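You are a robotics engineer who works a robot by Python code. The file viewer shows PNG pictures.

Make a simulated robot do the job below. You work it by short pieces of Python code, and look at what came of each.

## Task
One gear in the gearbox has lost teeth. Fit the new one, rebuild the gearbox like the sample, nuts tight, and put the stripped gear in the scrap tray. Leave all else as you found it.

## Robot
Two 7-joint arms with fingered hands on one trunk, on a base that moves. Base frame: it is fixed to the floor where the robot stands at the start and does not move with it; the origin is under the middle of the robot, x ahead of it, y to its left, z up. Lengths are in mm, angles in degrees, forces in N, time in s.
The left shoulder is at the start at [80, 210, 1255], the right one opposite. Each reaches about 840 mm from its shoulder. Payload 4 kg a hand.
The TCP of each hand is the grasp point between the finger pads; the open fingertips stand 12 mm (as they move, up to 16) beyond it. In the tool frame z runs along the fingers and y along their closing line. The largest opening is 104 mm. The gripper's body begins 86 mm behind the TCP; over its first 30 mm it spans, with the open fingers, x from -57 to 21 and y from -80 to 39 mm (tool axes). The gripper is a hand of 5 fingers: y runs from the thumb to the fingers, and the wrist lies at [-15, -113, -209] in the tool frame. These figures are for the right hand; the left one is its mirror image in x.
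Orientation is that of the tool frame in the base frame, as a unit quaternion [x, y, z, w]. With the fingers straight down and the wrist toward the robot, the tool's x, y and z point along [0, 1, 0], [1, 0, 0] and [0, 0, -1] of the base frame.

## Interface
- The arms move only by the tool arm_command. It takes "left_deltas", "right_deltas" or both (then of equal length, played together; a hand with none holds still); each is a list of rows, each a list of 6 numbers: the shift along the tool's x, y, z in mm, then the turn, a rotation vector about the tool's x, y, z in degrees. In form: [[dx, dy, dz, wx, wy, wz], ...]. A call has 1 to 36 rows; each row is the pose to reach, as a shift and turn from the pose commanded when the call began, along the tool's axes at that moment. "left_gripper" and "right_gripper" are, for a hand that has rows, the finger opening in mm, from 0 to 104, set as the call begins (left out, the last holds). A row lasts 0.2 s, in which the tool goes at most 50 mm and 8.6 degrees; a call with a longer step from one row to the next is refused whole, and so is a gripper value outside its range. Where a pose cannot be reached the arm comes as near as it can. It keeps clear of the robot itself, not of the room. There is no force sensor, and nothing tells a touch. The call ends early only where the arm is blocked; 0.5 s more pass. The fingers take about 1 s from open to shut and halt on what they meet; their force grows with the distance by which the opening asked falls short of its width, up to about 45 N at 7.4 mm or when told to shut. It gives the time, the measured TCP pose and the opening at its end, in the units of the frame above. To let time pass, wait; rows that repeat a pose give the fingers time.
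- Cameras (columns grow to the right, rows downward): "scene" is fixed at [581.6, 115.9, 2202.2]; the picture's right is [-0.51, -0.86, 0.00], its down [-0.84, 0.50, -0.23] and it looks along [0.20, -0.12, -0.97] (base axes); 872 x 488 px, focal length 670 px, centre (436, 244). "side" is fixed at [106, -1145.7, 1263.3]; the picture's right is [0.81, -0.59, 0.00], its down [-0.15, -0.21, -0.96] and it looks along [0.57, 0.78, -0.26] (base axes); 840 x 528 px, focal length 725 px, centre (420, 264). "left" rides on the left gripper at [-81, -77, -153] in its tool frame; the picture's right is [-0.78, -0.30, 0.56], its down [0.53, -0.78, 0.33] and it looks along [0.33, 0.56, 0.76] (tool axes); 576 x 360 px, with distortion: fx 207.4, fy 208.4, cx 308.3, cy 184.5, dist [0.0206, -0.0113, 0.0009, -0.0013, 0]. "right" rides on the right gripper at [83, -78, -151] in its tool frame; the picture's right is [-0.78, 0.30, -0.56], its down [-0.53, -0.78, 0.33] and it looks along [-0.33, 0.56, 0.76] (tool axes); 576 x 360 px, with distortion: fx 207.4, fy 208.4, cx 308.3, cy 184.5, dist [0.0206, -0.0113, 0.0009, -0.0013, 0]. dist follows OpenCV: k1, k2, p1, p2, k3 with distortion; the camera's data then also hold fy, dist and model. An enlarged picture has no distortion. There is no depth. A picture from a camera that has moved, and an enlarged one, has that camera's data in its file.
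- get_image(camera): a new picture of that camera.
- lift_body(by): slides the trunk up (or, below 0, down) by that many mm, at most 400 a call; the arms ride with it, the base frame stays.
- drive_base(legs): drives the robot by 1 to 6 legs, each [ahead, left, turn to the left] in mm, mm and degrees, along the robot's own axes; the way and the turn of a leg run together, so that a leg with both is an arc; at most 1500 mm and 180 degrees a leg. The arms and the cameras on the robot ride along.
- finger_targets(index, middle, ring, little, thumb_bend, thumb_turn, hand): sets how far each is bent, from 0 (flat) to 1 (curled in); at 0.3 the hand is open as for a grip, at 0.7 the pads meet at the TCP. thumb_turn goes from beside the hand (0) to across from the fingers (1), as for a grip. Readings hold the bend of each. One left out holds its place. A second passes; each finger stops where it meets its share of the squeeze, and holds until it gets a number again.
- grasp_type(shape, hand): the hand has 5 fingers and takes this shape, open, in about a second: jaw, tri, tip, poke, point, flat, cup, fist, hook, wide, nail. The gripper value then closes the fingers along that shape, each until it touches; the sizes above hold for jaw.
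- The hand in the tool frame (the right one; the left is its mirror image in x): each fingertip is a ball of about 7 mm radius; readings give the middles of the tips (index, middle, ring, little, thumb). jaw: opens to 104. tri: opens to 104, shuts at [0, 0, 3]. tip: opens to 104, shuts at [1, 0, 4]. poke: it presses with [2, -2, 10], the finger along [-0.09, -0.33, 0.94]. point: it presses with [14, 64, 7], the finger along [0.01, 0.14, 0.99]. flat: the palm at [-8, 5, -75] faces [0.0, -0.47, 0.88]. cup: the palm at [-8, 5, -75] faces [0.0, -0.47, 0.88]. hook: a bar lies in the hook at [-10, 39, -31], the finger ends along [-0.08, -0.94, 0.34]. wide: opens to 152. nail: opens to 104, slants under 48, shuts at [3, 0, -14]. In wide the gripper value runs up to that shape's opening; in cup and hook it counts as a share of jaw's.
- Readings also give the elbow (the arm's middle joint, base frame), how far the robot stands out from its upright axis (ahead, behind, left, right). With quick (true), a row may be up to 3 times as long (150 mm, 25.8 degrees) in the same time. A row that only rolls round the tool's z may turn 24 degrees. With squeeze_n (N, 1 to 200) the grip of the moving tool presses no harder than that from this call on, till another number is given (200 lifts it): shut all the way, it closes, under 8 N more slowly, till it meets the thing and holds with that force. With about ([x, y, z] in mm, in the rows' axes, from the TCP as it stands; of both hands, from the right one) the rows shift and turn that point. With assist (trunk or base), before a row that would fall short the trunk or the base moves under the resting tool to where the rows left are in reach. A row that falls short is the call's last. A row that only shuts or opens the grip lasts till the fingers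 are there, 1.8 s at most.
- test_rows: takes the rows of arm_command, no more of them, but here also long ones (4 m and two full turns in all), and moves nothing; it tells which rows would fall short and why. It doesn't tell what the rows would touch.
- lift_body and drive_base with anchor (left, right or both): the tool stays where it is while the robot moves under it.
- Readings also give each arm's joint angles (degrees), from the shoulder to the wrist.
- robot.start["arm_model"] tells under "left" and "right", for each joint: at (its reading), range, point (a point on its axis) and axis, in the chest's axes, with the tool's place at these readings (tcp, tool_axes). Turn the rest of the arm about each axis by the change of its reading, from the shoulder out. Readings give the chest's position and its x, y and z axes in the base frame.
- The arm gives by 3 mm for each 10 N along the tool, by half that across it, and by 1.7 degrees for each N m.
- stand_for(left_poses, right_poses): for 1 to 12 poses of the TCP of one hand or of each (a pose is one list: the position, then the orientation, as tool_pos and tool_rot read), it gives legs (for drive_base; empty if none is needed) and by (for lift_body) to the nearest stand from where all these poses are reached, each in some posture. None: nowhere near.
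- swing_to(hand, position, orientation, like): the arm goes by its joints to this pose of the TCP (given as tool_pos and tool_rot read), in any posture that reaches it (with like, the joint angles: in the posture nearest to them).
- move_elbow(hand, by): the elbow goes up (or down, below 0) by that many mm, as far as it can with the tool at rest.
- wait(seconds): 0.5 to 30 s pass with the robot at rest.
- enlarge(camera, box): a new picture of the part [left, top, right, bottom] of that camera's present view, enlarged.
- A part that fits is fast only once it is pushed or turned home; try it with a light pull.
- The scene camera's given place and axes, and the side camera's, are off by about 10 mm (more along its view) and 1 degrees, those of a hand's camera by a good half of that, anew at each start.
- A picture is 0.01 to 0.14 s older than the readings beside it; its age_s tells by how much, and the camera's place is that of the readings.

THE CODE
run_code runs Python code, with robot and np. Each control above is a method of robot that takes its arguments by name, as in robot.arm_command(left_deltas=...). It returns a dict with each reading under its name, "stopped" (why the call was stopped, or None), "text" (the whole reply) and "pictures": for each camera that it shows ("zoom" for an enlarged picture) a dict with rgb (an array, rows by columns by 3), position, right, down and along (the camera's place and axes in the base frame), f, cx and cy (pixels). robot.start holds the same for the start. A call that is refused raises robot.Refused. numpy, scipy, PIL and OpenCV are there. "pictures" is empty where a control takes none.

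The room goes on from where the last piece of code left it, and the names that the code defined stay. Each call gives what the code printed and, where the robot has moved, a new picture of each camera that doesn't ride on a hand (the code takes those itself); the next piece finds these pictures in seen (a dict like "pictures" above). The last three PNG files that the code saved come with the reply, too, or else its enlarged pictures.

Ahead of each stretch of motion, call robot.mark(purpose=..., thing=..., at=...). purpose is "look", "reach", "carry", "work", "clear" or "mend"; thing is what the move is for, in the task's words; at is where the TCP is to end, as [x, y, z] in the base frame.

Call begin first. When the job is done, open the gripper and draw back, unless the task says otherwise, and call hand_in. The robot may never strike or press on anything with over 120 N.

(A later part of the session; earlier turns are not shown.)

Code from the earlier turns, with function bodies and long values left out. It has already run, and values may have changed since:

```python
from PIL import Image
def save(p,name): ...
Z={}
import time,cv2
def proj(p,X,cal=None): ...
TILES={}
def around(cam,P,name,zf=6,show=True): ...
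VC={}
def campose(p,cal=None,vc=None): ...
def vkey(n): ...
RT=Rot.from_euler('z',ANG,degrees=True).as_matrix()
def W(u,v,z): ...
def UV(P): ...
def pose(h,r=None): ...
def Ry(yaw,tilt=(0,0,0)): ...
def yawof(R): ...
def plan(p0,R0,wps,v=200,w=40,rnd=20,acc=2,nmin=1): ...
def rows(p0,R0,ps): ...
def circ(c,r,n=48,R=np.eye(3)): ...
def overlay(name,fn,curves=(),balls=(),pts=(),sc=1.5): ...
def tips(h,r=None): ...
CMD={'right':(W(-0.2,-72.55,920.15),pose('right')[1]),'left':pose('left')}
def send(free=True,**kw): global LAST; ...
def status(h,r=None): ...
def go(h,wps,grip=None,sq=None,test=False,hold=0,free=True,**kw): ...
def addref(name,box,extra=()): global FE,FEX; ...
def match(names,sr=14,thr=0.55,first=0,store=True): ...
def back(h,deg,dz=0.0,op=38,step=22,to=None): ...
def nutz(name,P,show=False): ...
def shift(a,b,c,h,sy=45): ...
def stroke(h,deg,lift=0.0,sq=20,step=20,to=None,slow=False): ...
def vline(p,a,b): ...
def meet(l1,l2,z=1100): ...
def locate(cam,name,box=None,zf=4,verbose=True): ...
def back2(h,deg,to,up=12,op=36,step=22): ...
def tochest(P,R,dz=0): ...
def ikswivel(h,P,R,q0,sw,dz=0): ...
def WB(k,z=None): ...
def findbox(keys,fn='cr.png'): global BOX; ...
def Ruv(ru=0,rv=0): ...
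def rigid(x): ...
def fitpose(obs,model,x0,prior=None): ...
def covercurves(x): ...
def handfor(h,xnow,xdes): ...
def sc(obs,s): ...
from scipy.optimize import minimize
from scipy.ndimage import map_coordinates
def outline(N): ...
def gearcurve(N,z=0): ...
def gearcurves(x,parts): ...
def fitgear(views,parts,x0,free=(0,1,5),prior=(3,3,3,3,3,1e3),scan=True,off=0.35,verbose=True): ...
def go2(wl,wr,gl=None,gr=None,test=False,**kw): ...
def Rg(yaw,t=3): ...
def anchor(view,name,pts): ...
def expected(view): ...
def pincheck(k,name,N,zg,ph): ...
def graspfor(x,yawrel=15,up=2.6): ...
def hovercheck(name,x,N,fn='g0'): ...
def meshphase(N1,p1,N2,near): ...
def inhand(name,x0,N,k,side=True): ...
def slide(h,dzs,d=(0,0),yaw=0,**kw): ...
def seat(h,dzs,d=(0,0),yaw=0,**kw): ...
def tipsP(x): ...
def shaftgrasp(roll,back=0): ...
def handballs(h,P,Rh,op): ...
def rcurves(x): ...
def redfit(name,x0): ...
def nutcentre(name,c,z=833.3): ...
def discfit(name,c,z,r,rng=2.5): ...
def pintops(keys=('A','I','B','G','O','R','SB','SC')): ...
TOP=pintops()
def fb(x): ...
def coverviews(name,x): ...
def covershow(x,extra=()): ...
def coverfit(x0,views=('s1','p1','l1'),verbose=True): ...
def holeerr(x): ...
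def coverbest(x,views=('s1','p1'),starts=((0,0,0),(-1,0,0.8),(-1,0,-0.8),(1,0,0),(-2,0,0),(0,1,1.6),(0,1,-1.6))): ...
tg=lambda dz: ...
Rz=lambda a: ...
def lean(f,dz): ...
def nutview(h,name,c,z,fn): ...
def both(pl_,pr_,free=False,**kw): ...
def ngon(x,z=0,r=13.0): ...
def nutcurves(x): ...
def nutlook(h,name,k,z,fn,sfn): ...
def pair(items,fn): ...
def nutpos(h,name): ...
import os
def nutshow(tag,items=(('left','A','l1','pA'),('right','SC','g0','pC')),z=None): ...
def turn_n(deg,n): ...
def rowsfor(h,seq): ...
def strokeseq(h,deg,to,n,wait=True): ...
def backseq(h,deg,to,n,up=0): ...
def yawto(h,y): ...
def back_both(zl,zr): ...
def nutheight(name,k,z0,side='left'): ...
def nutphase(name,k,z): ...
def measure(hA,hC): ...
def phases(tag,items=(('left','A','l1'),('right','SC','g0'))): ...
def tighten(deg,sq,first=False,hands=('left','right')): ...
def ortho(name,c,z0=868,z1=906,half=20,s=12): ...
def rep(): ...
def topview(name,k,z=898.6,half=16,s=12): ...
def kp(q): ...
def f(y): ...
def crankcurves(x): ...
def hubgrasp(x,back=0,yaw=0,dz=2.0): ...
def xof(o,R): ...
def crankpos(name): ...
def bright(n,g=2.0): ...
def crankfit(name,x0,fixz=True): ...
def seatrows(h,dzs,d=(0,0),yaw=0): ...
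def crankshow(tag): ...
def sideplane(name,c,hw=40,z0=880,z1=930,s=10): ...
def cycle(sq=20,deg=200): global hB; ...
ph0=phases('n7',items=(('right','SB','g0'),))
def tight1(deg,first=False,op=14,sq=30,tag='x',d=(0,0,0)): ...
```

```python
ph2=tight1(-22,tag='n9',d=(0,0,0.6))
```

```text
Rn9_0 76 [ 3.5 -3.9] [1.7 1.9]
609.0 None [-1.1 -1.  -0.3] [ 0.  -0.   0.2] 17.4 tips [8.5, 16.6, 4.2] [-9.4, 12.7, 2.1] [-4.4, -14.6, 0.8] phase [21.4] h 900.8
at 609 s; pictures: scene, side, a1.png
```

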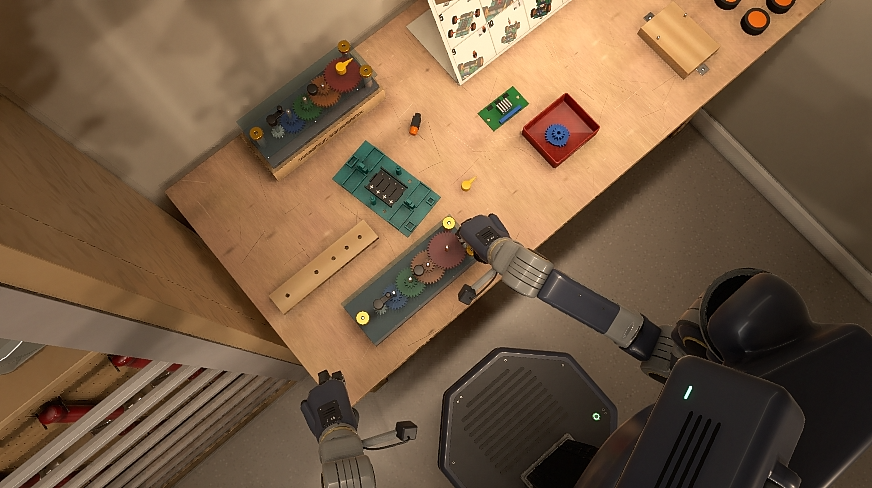

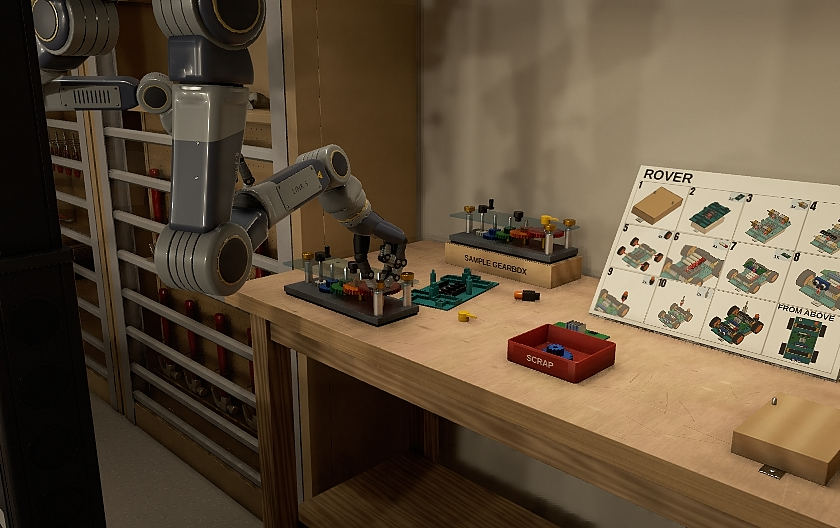

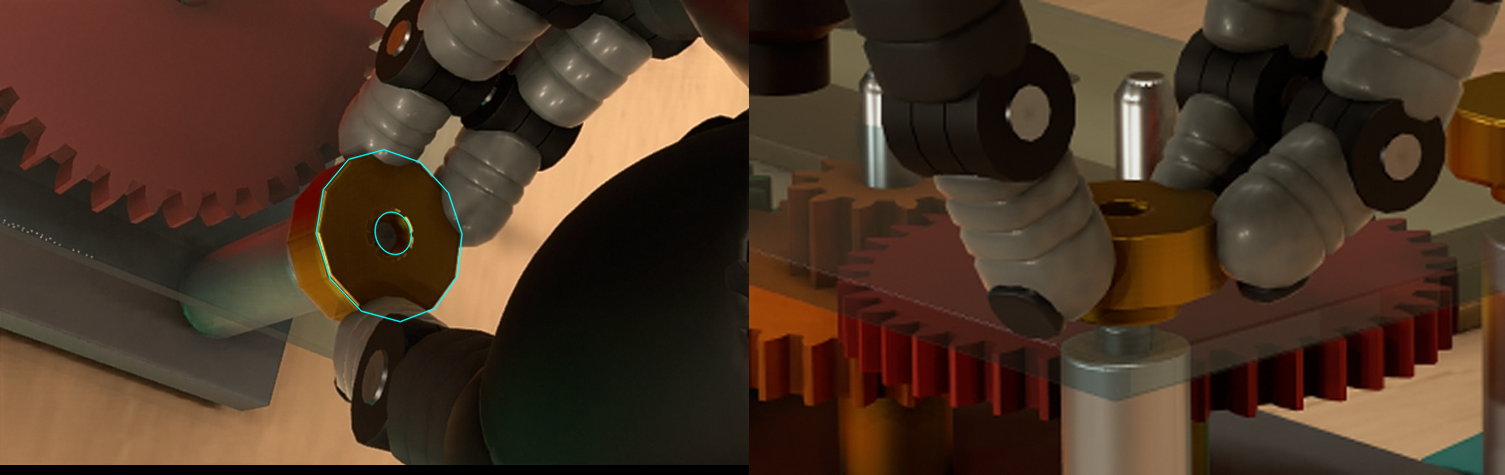

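```python
ph3=tight1(-40,tag='n10')
```

```text
Rn10_0 108 [ 1.8 -0.2] [0.5 0.4]
610.5 None [-3.8 -2.8  0.2] [-0.4 -0.1  0.1] 17.9 tips [7.6, 16.4, 2.9] [-8.8, 11.0, 2.1] [-2.5, -15.5, 2.1] phase [19.6] h 899.65
at 611 s; pictures: scene, side, a1.png
```

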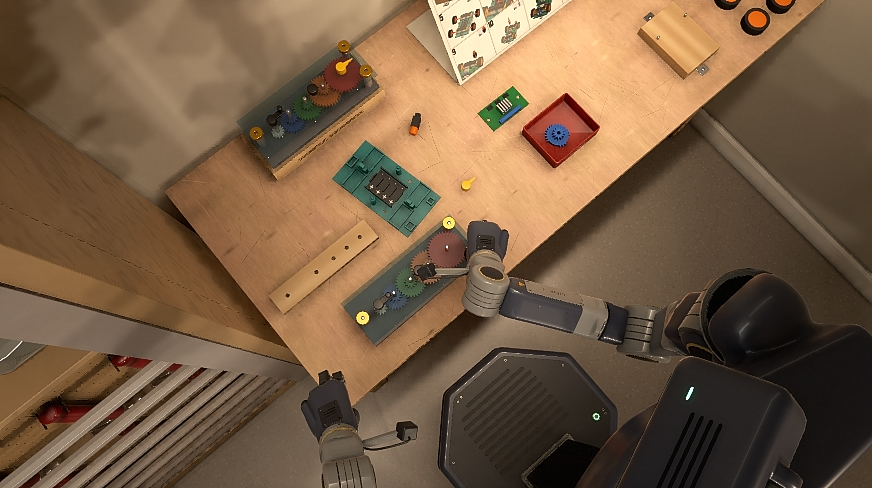

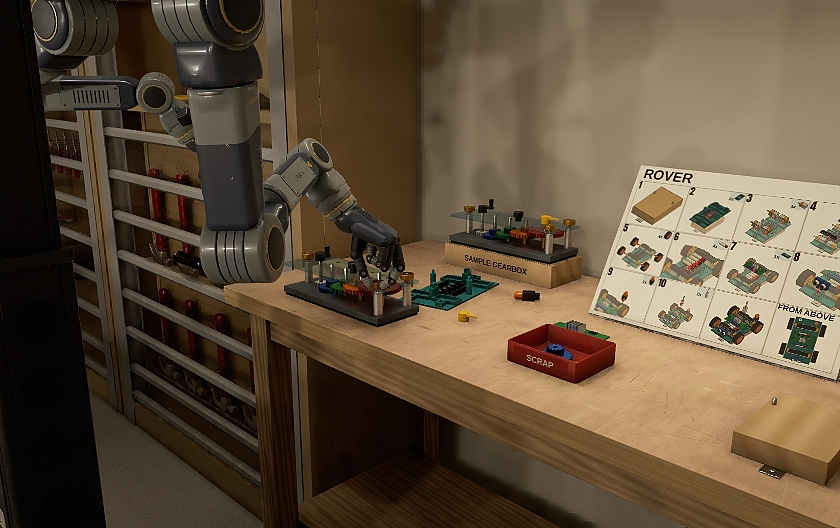

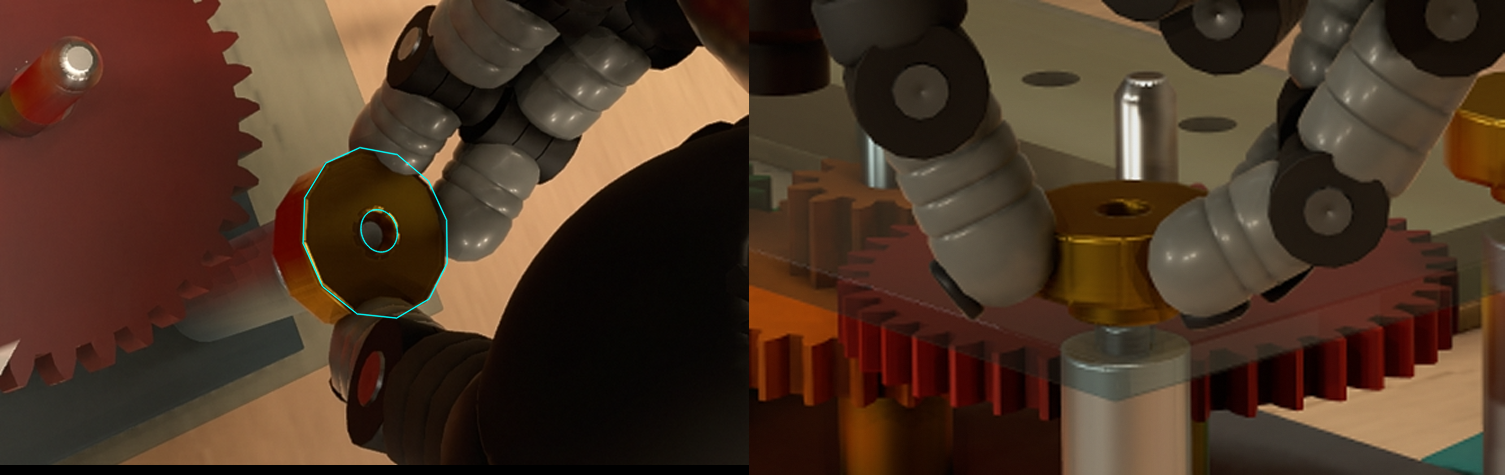

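```python
ph4=tight1(-15,tag='n11')
```

```text
Rn11_0 102 [ 3.6 -0.4] [0.9 0.7]
611.6 None [-5.6 -2.9 -1.4] [-0.2 -0.3  0.2] 16.0 tips [8.0, 15.7, 4.1] [-9.6, 13.5, 3.3] [-5.6, -12.8, 1.4] phase [19.4] h 899.7
at 612 s; pictures: scene, side, a1.png
```

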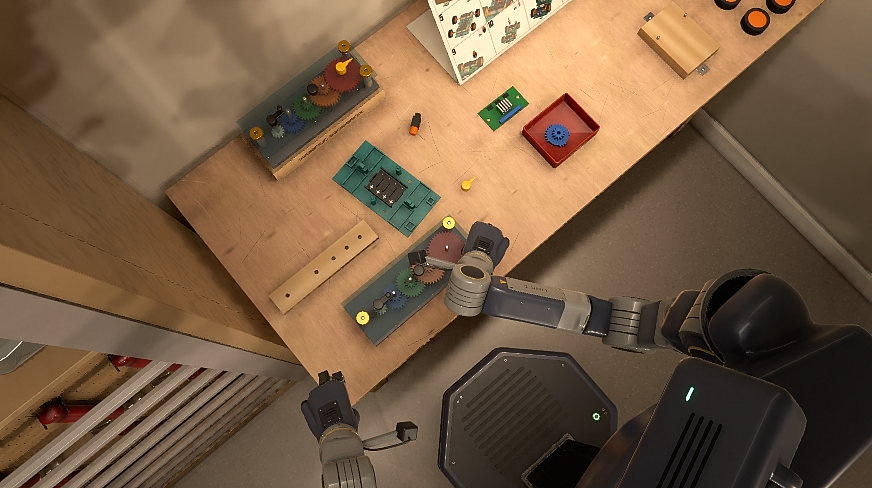

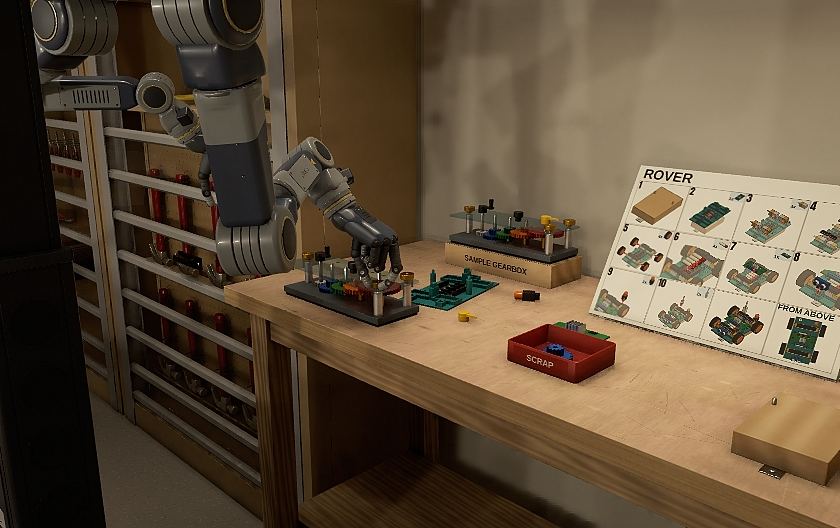

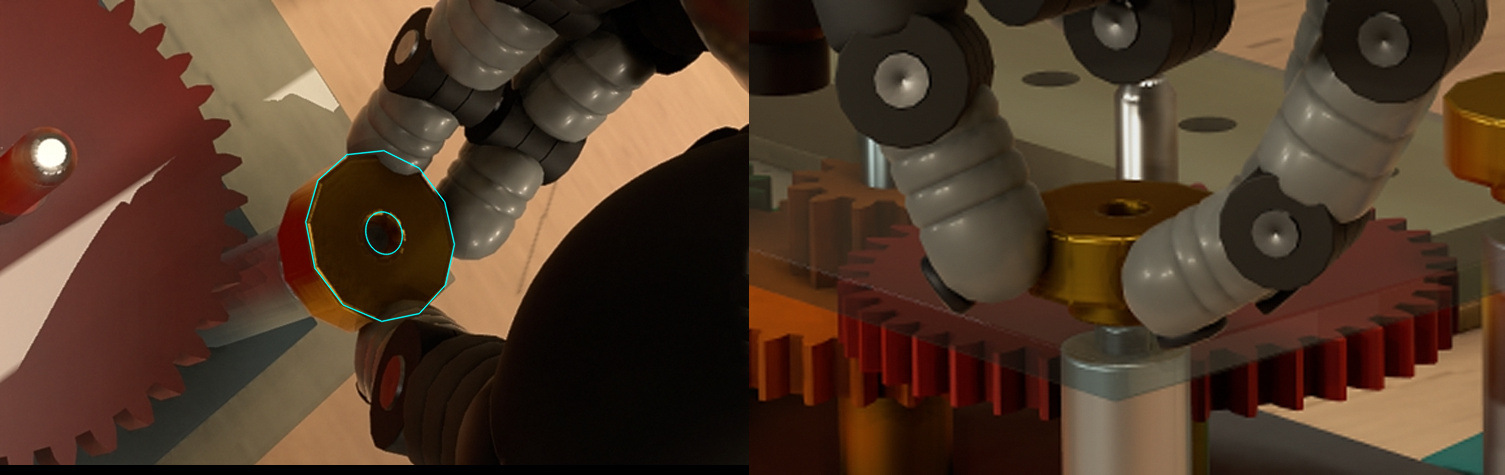

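```python
around('scene',W(85,-205,830),'c1',14,False); around('side',W(85,-205,828),'c2',16,False)
c,s=discfit('c1',np.array([85.,-200.]),835.3,9.5); print(c,s)
def ptrcurves(x,Lp=29.5):
    o,R=rigid(np.array(x,float)); T=lambda P:o+np.array(P,float)@R.T
    return [circ(o,10,R=R),circ(T([0,0,-16]),10,R=R),T([[4,-9,-1],[0,-Lp,-1],[-4,-9,-1]]),T([[0,-Lp,-1],[0,-Lp,-4.5],[-4,-9,-4.5]])]
xp=np.r_[c,835.3,0,0,0]
pair([('c1',ptrcurves(xp),1.0),('c2',ptrcurves(xp),1.0)],'a1.png'); os.remove('_t.png')
around('scene',W(335,-60,935),'s3',10)
```

```text
[  86.1 -202.3] 0.07953379303216934
at 612 s; pictures: a1.png, s3.png
```

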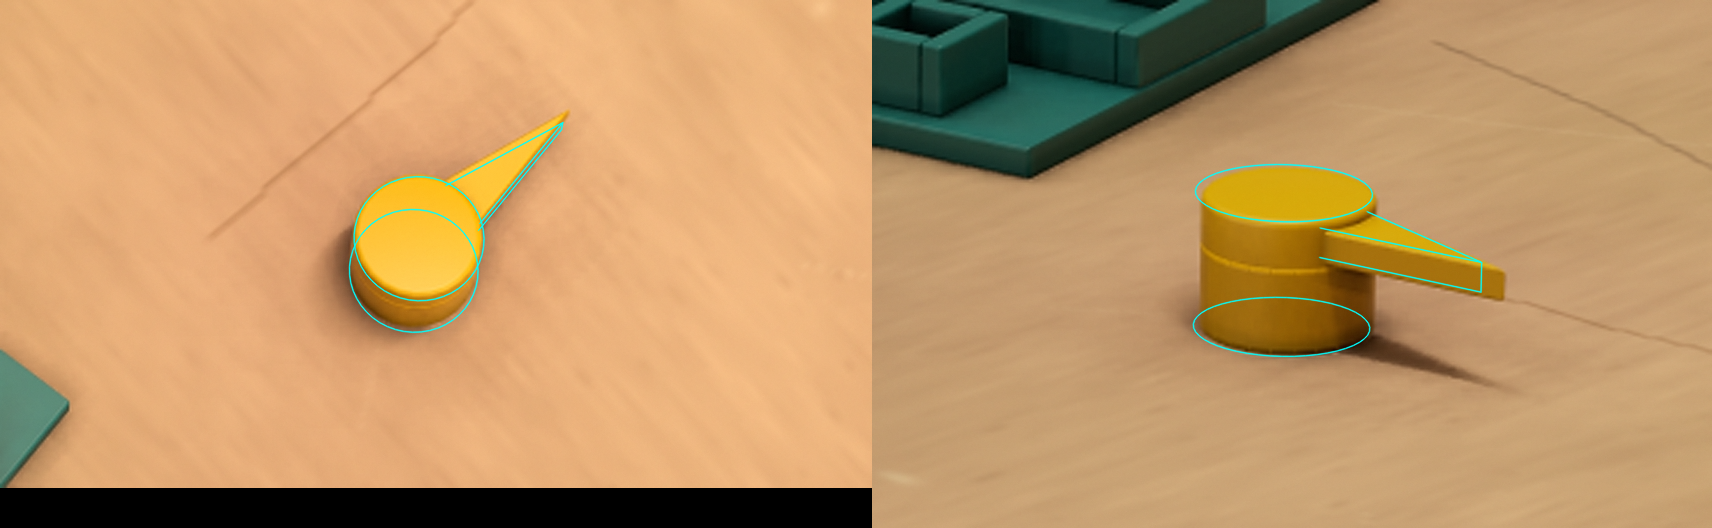

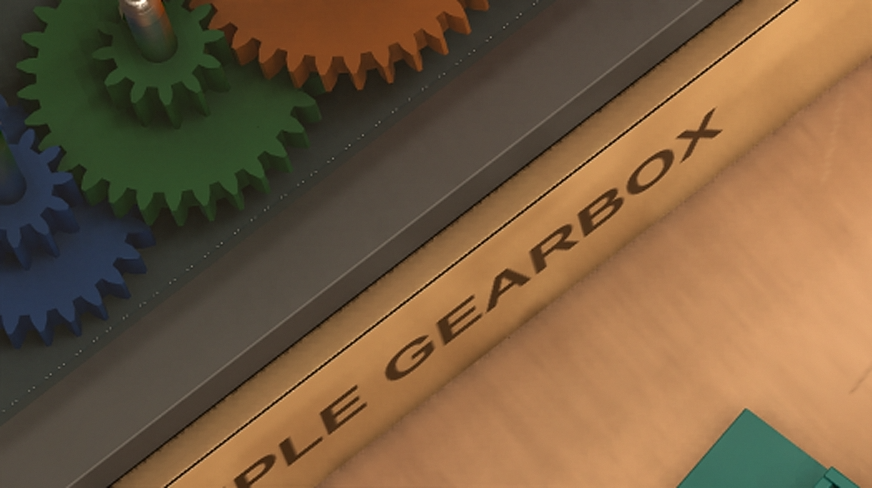

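```python
xp=np.array([86.2,-202.5,835.3,0,0,1.5])
pR,RR=CMD['right']; pP=W(85.6,-202.5,850)
wr=[(pR+[0,0,35],RR,120),(W(50,-175,935),Ry(-15)),(pP+[0,0,35],Ry(1.5)),(pP,Ry(1.5),100)]
ps=[(pR,RR)]+plan(pR,RR,wr); rw=rows(pR,RR,ps); print(len(rw),robot.test_rows(right_deltas=rw)['text'])
robot.mark(purpose='reach',thing='pointer',at=[float(v) for v in W(85.6,-202.5,833.5)])
r=send(right_deltas=rw,right_gripper=38); status('right')
locate('right','Rp0'); around('right',W(86,-203,835),'g0',3.6,False); Z['g0']['view']='Rp0'
around('side',W(86,-203,842),'c2',14,False)
p,R=pose('right',r); oc,Rc=campose(Z[TILES['Rp0'][0]]); print('TCP measured',UV(p),'corr',VC['Rp0'][:3]@RT)
overlay('g0','a1.png',ptrcurves(xp,31.5),tips('right'),sc=1.5); overlay('c2','a2.png',ptrcurves(xp,31.5),tips('right'),sc=1.0)
around('side',W(*TOP['SB'],895),'pC',16,False); print('SB',nutheight('pC','SB',899.7))
```

```text
14 every row is in reach
right fingertips at the last pose, as now bent (base frame): [[927.0, -178.0, 846.0], [927.0, -195.0, 847.0], [913.0, -214.0, 916.0], [913.0, -226.0, 920.0], [901.0, -196.0, 849.0]]
right t 615.7 cmd [  85.6 -202.2  850.1] 1.6 err [0.  1.3 0.2] [-0.2  0.   0.3] w 39.1 stopped None
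   tips [9.2, 25.9, 2.3] [-9.1, 25.9, 4.6] [0.0, -26.5, 3.0] q [11.2, 14.9, -12.9, 75.7, 3.5, -53.2, -0.7] elbow [-329.6 -228.5 1035.1] chestz 1334.5
Rp0_0 39 [ 0. -2.] [1.  0.6]
Rp0 n 39 corr [-0.79, 0.25, -0.1, 0.06, 0.07, -0.11] med 0.037
TCP measured [  85.6 -201.2  850.2] corr [-0.7  0.4 -0.1]
SB 899.65
at 616 s; pictures: scene, side, a1.png, a2.png
```

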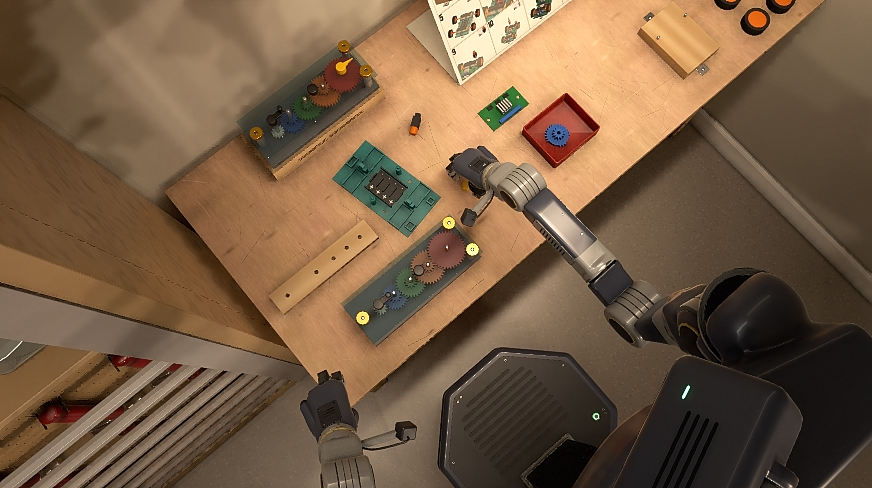

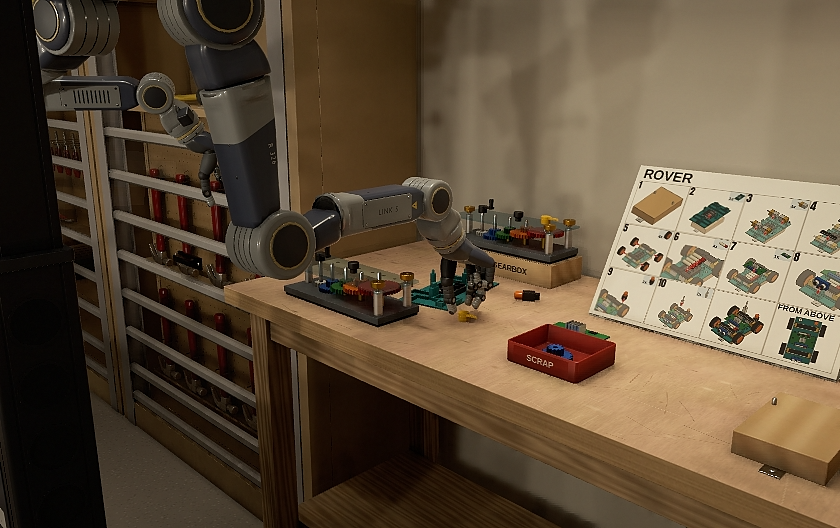

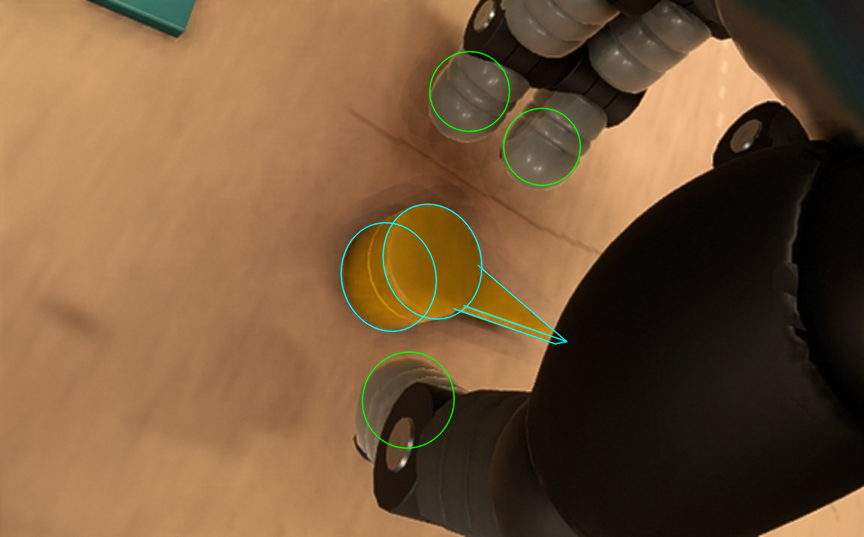

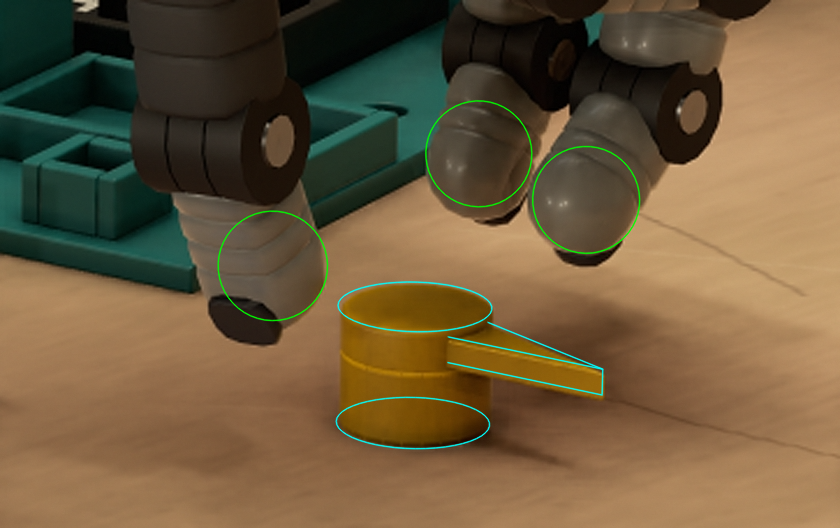

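```python
r=seat('right',[-5,-12,-16.8],(0.4,-1.4))
r=send(free=False,right_deltas=[[0]*6],right_gripper=13,squeeze_n=15); status('right')
def ptrfit(name,x0,side=None,freez=False,Lp=31.5):
    """edge fit of the pointer in a hand picture (and a side picture)"""
    def prep(n):
        p=Z[n]; im=cv2.GaussianBlur(p['rgb'].astype(np.float32),(0,0),1.0); f=(im[...,0]+im[...,1]-2*im[...,2])/(im.sum(2)+15)
        return p,f
    P=[prep(n) for n in ([name]+([side] if side else []))]
    def outline(p,x):
        o,R=rigid(np.array(x,float)); T=lambda Q:o+np.array(Q,float)@R.T
        a=np.radians(np.arange(0,360,6)); ring=lambda z,r:T(np.c_[r*np.cos(a),r*np.sin(a),z+0*a])
        hub=proj(p,np.vstack([ring(-0.6,10),ring(-15.6,10),ring(0,9.4)])); arm=proj(p,T([[4,-9,-1],[0.4,-Lp,-1],[-0.4,-Lp,-1],[-4,-9,-1],[4,-9,-4.5],[0.4,-Lp,-4.5],[-0.4,-Lp,-4.5],[-4,-9,-4.5]]))
        from scipy.spatial import ConvexHull
        Hs=[ConvexHull(q) for q in (hub,arm)]; out=[]
        for i,Hh in enumerate(Hs):
            V=Hh.points[Hh.vertices]; V=np.vstack([V,V[:1]]); s=np.r_[0,np.cumsum(np.linalg.norm(np.diff(V,axis=0),axis=1))]; t=np.linspace(0,s[-1],80 if i==0 else 60,endpoint=False)
            Q=np.c_[np.interp(t,s,V[:,0]),np.interp(t,s,V[:,1])]; k=np.clip(np.searchsorted(s,t,side='right')-1,0,len(V)-2); d=(V[k+1]-V[k]); d/=np.linalg.norm(d,axis=1)[:,None]; n=np.c_[d[:,1],-d[:,0]]
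            E=Hs[1-i].equations; keep=(Q@E[:,:2].T+E[:,2]).max(1)>1
            out.append((Q[keep],n[keep]))
        return np.vstack([q for q,_ in out]),np.vstack([n for _,n in out])
    def sc(d):
        x=x0+np.array([d[0],d[1],d[5] if freez else 0,d[2],d[3],d[4]]); t=0
        for p,f in P:
            Q,n=outline(p,x); g=lambda U:map_coordinates(f,[U[:,1]-.5,U[:,0]-.5],order=1)
            t+=np.tanh((g(Q-1.5*n)-g(Q+1.5*n))/0.35).sum()
        return -t+0.02*(d[2]**2+d[3]**2)
    best=None; rs=np.random.RandomState(0)
    for i in range(8):
        d0=rs.randn(6)*[0.6,0.6,1.5,1.5,3,0.5]*(i>0); s=minimize(sc,d0,method='Nelder-Mead',options=dict(initial_simplex=d0+np.vstack([np.zeros(6),np.diag([.5,.5,1.5,1.5,2,.5])]),xatol=0.03,fatol=0.03))
        if best is None or s.fun<best.fun: best=s
    d=best.x; return x0+np.array([d[0],d[1],d[5] if freez else 0,d[2],d[3],d[4]]),best.fun
locate('right','Rp1'); around('right',W(86,-203,830),'g0',4.2,False); Z['g0']['view']='Rp1'
around('side',W(86,-203,830),'c2',14,False)
xp1,s=ptrfit('g0',xp,'c2',True); print(xp1,s)
pair([('g0',ptrcurves(xp1,31.5),1.4),('c2',ptrcurves(xp1,31.5),1.0)],'a1.png'); os.remove('_t.png')
T_=pintops(('R','SB','SC','I'))
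```

```text
right t 616.7 cmd [  86.  -203.6  833.3] 1.6 err [-2.   1.4 -0.9] [-0.1  0.   0.1] w 39.1 stopped None
   tips [9.2, 25.9, 2.3] [-9.1, 25.9, 4.6] [0.0, -26.5, 3.0] q [11.2, 14.7, -12.8, 72.5, 3.8, -49.8, -1.1] elbow [-332.3 -225.9 1038. ] chestz 1334.5
right t 618.0 cmd [  86.  -203.6  833.3] 1.6 err [-2.1  1.5 -0.7] [-0.1  0.   0.1] w 15.5 stopped None
   tips [8.8, 13.8, 4.5] [-8.9, 11.4, 2.7] [-0.3, -13.5, 2.4] q [11.2, 14.7, -12.9, 72.6, 3.7, -49.9, -1.0] elbow [-332.3 -225.9 1038. ] chestz 1334.5
Rp1_0 40 [-0.5 -0. ] [0.3 0.6]
Rp1 n 40 corr [-1.01, -0.56, 0.58, 0.06, -0.0, 0.02] med 0.048
[  85.2 -201.6  836.3   -0.9   -0.3   -5.5] -84.65545033577995
R [-0.5, -71.55] off [0.16, 0.86] 0.93
SB [-36.16, -107.86] off [0.33, 0.72] 1.0
SC [35.69, -107.69] off [0.18, 0.55] 1.0
I [-1.5, 102.71] off [-0.0, -0.89] 0.01
at 618 s; pictures: scene, side, a1.png, cr.png
```

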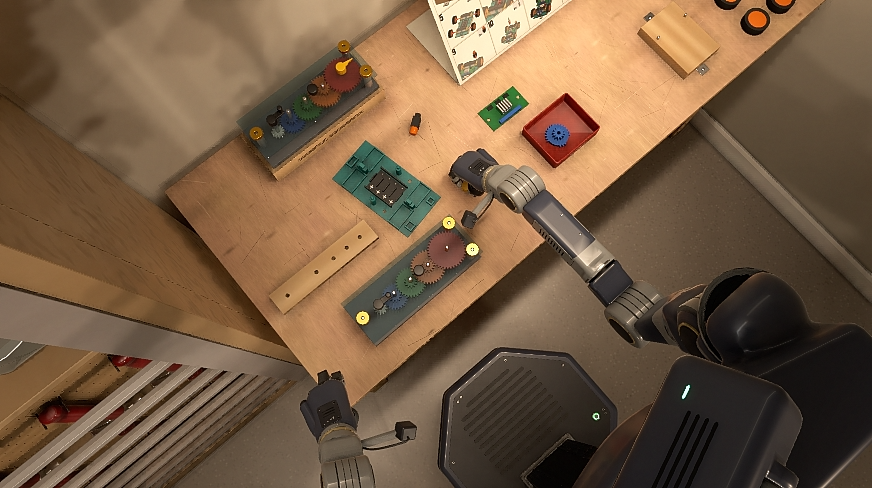

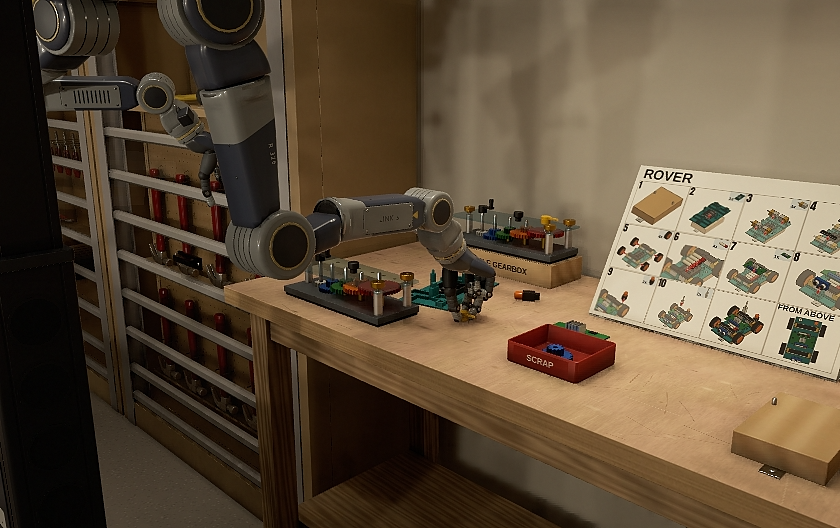

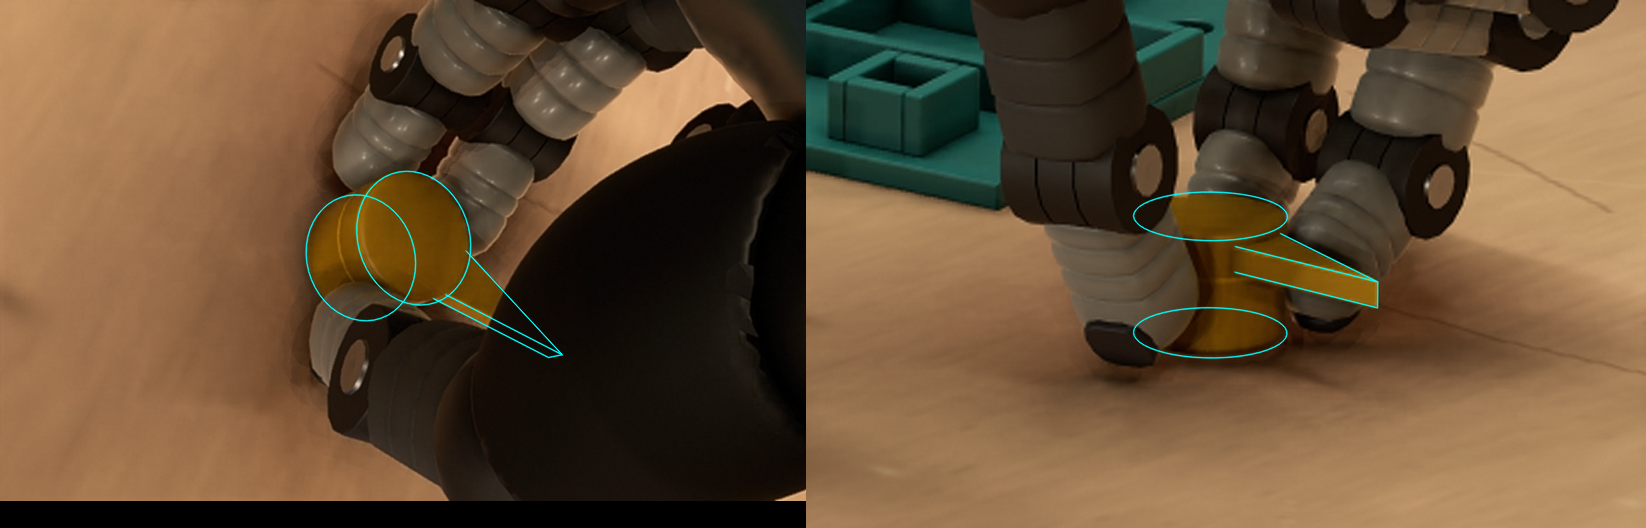

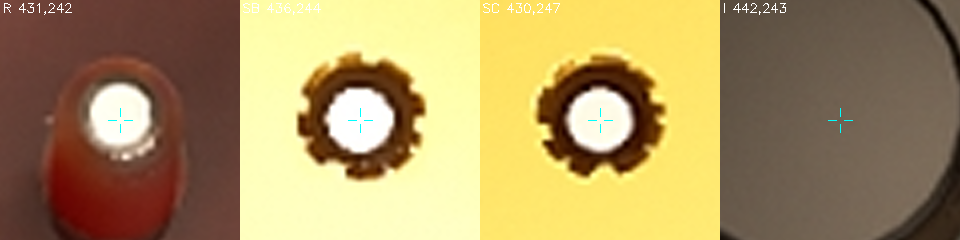

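```python
TOP['R']=np.array([-0.35,-71.7]); TOP['SB']=T_['SB']; TOP['SC']=T_['SC']
oc,Rc=campose(Z[TILES['Rp1'][0]]); o,R=rigid(xp1); PIC=(Rc.T@(o-oc),Rc.T@R)
pR,RR=CMD['right']; xn=xp1.copy(); xn[3:5]=0
pH,RH=handfor('right',xn,[*TOP['R'],922.5,0,0,0]); pH=pH+RT@np.array([-0.8,0.2,0]); print(UV(pH),yawof(RH))
wr=[(pR+[0,0,25],RR,120),(W(65,-175,935),RH),(pH+[0,0,18],RH),(pH,RH,70)]
robot.mark(purpose='carry',thing='pointer onto the output shaft',at=[float(v) for v in pH+[0,0,-16]])
go('right',wr)
shR=[circ(W(*TOP['R'],z),3.5) for z in (901,885.3)]
def ptrshow(tag):
    nm='Rp'+tag; locate('right',nm,verbose=False); oc,Rc=campose(Z[TILES[nm][0]]); x=xof(oc+Rc@PIC[0],Rc@PIC[1])
    around('right',W(*x[:3])+[0,0,-8],'g0',4.2,False); Z['g0']['view']=nm; around('side',W(*TOP['R'],903),'c2',14,False)
    xf,s=ptrfit('g0',x,'c2',True); o,R=rigid(xf); print('fixed',x,'fit',xf,round(s,1),'top off',xf[:2]-TOP['R'],'bottom off',UV(o-16*R[:,2])[:2]-TOP['R'])
    pair([('g0',ptrcurves(xf,31.5)+shR,1.4),('c2',ptrcurves(xf,31.5)+shR,1.0)],'a1.png'); os.remove('_t.png'); return xf
xp2=ptrshow('2')
```

```text
[ -0.1 -73.4 919.4] 7.157050133150372
right t 620.3 cmd [  0.  -73.4 919.6] 7.1 err [0.6 0.2 0.8] [-0.2 -0.2 -0.1] w 13.7 stopped None
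   tips [8.4, 13.3, 4.5] [-8.7, 12.1, 3.6] [0.2, -15.6, 4.1] q [-2.0, 5.9, -21.6, 99.2, -8.7, -69.1, 17.4] elbow [-373.3 -219.  1034.1] chestz 1334.5
Rp2_0 98 [-0.5 -1.9] [0.6 0.8]
fixed [  0.6 -72.1 922.7  -0.9  -0.4  -0.2] fit [ -0.1 -71.7 922.2  -0.7   0.1   1.1] -102.8 top off [0.2 0. ] bottom off [ 0.2 -0.2]
at 620 s; pictures: scene, side, a1.png
```

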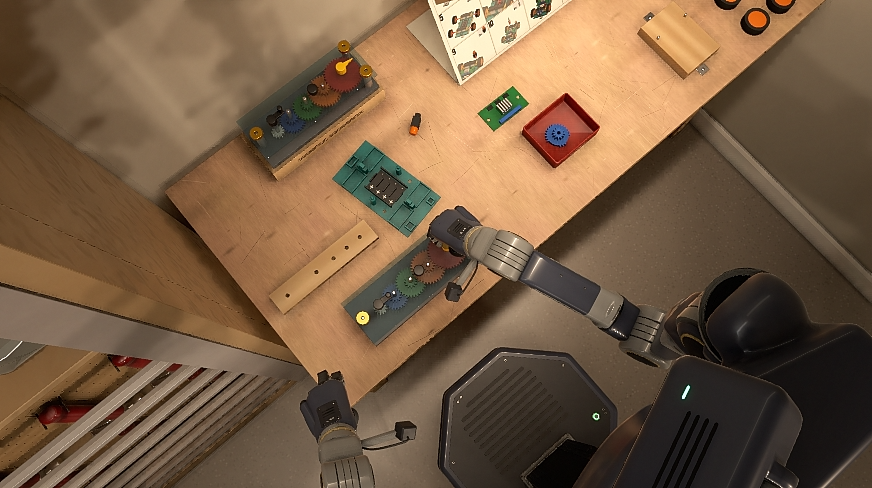

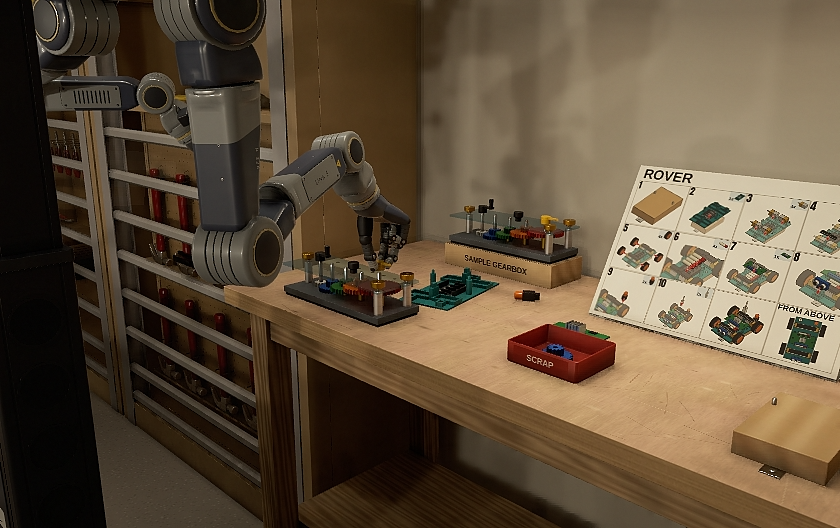

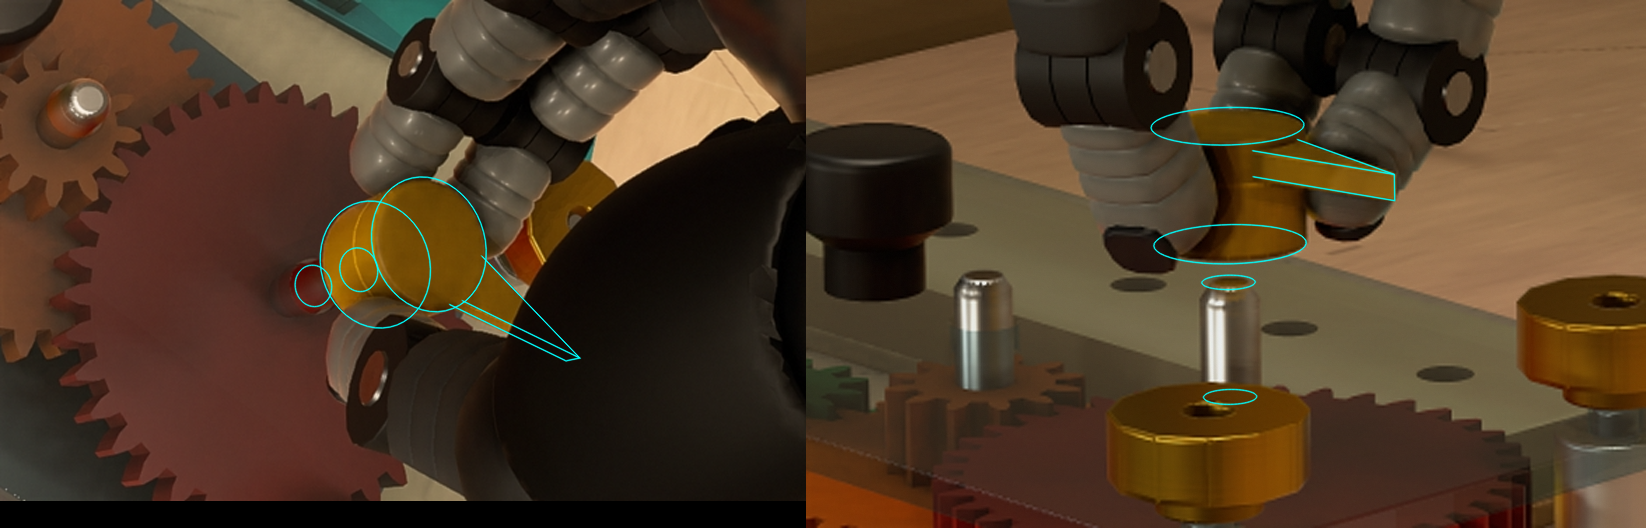

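```python
oc,Rc=campose(Z[TILES['Rp2'][0]]); o,R=rigid(xp2); PIC=(Rc.T@(o-oc),Rc.T@R)
robot.mark(purpose='work',thing='push the pointer home on the output shaft',at=[float(v) for v in CMD['right'][0]+[0,0,-18]])
r=seat('right',[-2,-4.5,-7,-9.5,-12.5,-15.5,-18],(0,0),yaw=-0.8)
xp3=ptrshow('3')
Image.fromarray(np.hstack([sideplane('d3',TOP['R'],z0=875,z1=915),sideplane('c2',TOP['R'],z0=875,z1=915)])).save('a2.png')
```

```text
right t 622.2 cmd [  0.  -73.4 901.6] 6.3 err [0.7 0.8 1.3] [-0.1 -0.1  0.3] w 14.0 stopped None
   tips [8.1, 11.7, 3.2] [-8.4, 11.1, 2.7] [-0.3, -14.8, 2.9] q [-2.2, 5.3, -21.6, 96.3, -9.6, -65.8, 18.7] elbow [-376.  -218.9 1036.2] chestz 1335.2
Rp3_0 71 [ 0.1 -2.2] [0.4 0.6]
fixed [  1.3 -70.4 905.3  -0.7  -0.    0.6] fit [  0.7 -70.6 906.9  -1.    0.5  -0.7] -97.0 top off [1.1 1.1] bottom off [0.9 0.9]
at 622 s; pictures: scene, side, a1.png, a2.png
```

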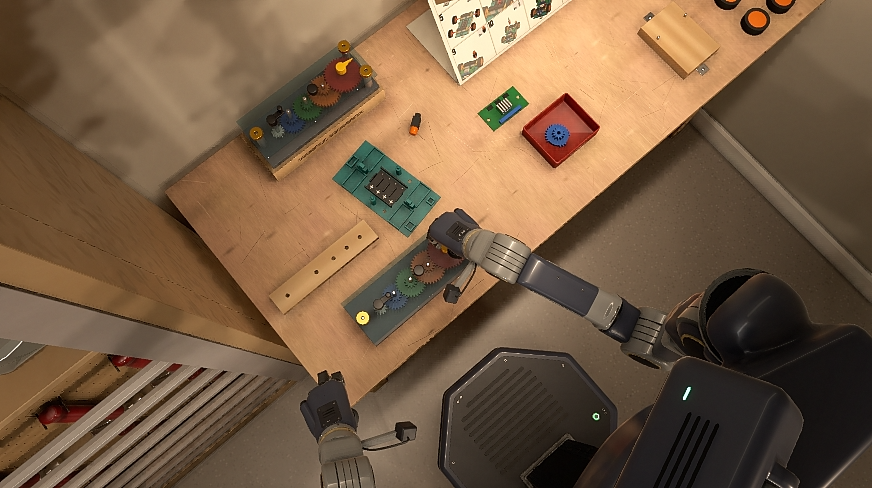

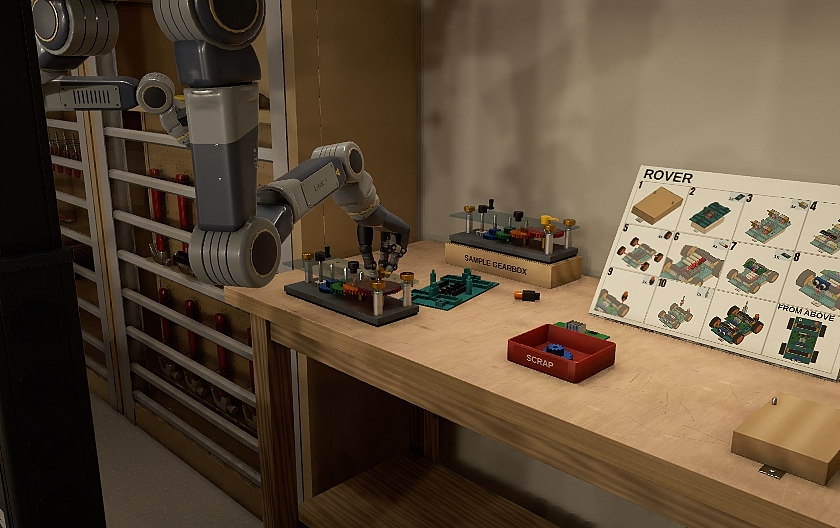

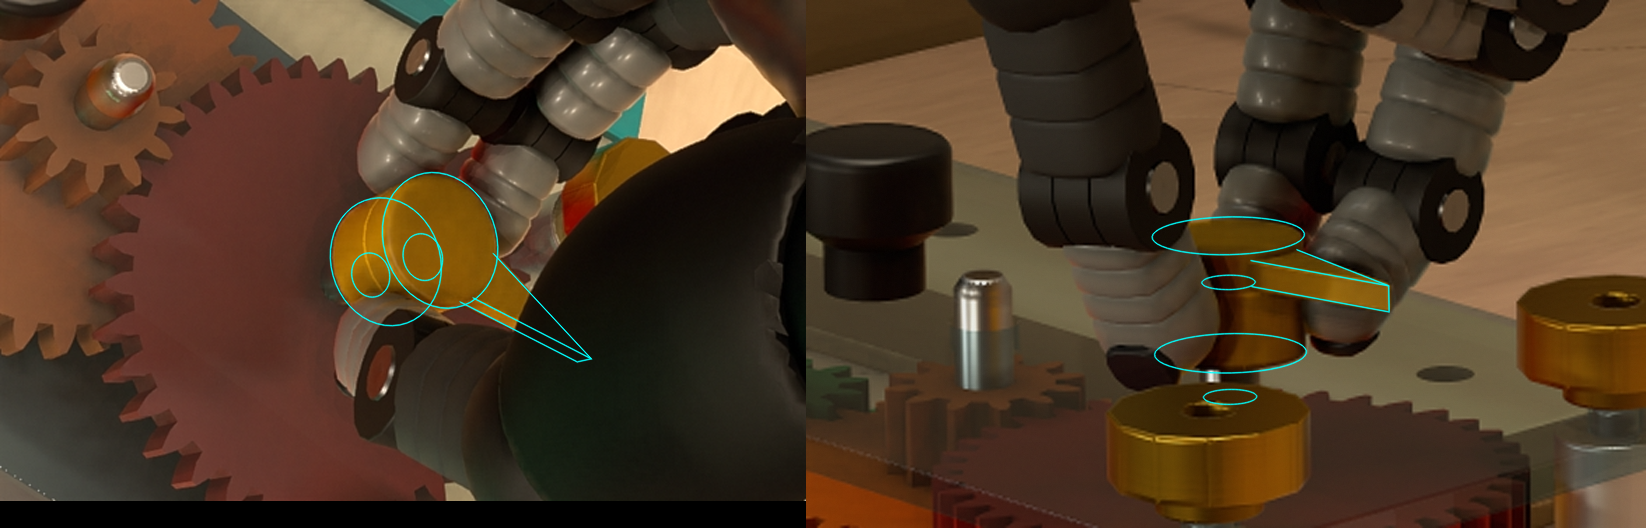

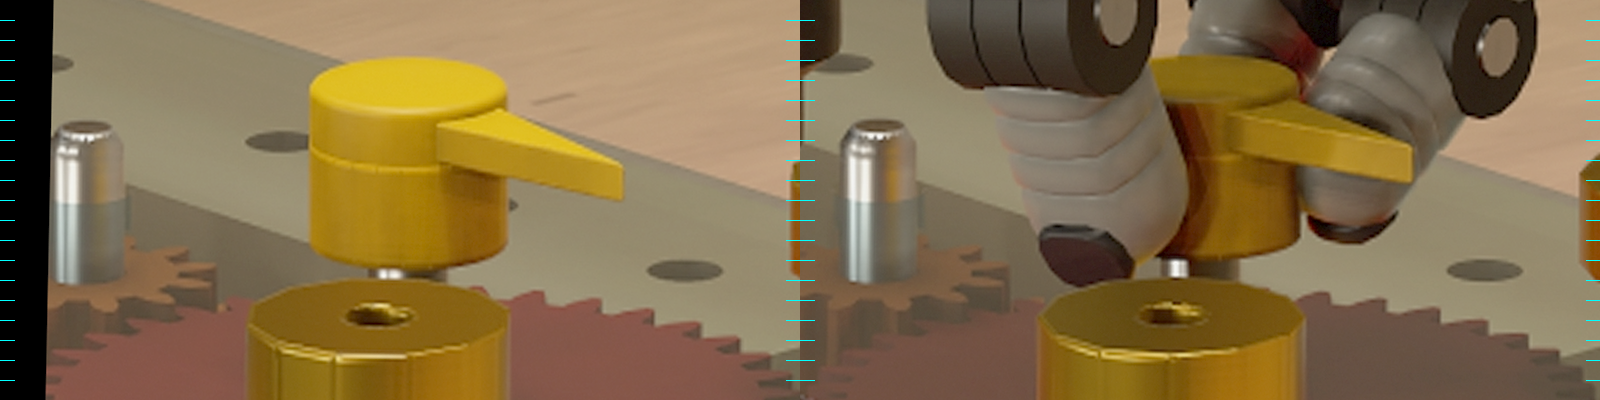

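```python
r=seat('right',[-1.2,-2.6],(-0.4,-0.6),right_gripper=10,squeeze_n=20)
xp4=ptrshow('4')
Image.fromarray(np.hstack([sideplane('d3',TOP['R'],z0=875,z1=915),sideplane('c2',TOP['R'],z0=875,z1=915)])).save('a2.png')
```

```text
right t 623.1 cmd [ -0.4 -74.  899. ] 6.3 err [1.1 0.5 1.6] [-0.1 -0.1  0.3] w 12.8 stopped None
   tips [8.7, 11.9, 3.3] [-8.4, 9.6, 3.0] [-1.1, -13.7, 2.6] q [-2.1, 5.0, -21.5, 96.3, -9.6, -65.3, 18.6] elbow [-375.2 -218.1 1031.6] chestz 1335.1
Rp4_0 79 [-0.3 -3. ] [0.7 0.9]
fixed [  0.6 -71.1 903.6  -0.7  -0.1   0.6] fit [  0.6 -70.6 906.7   0.   -1.   -0. ] -91.3 top off [0.9 1.1] bottom off [1.2 1.1]
at 623 s; pictures: scene, side, a1.png, a2.png
```

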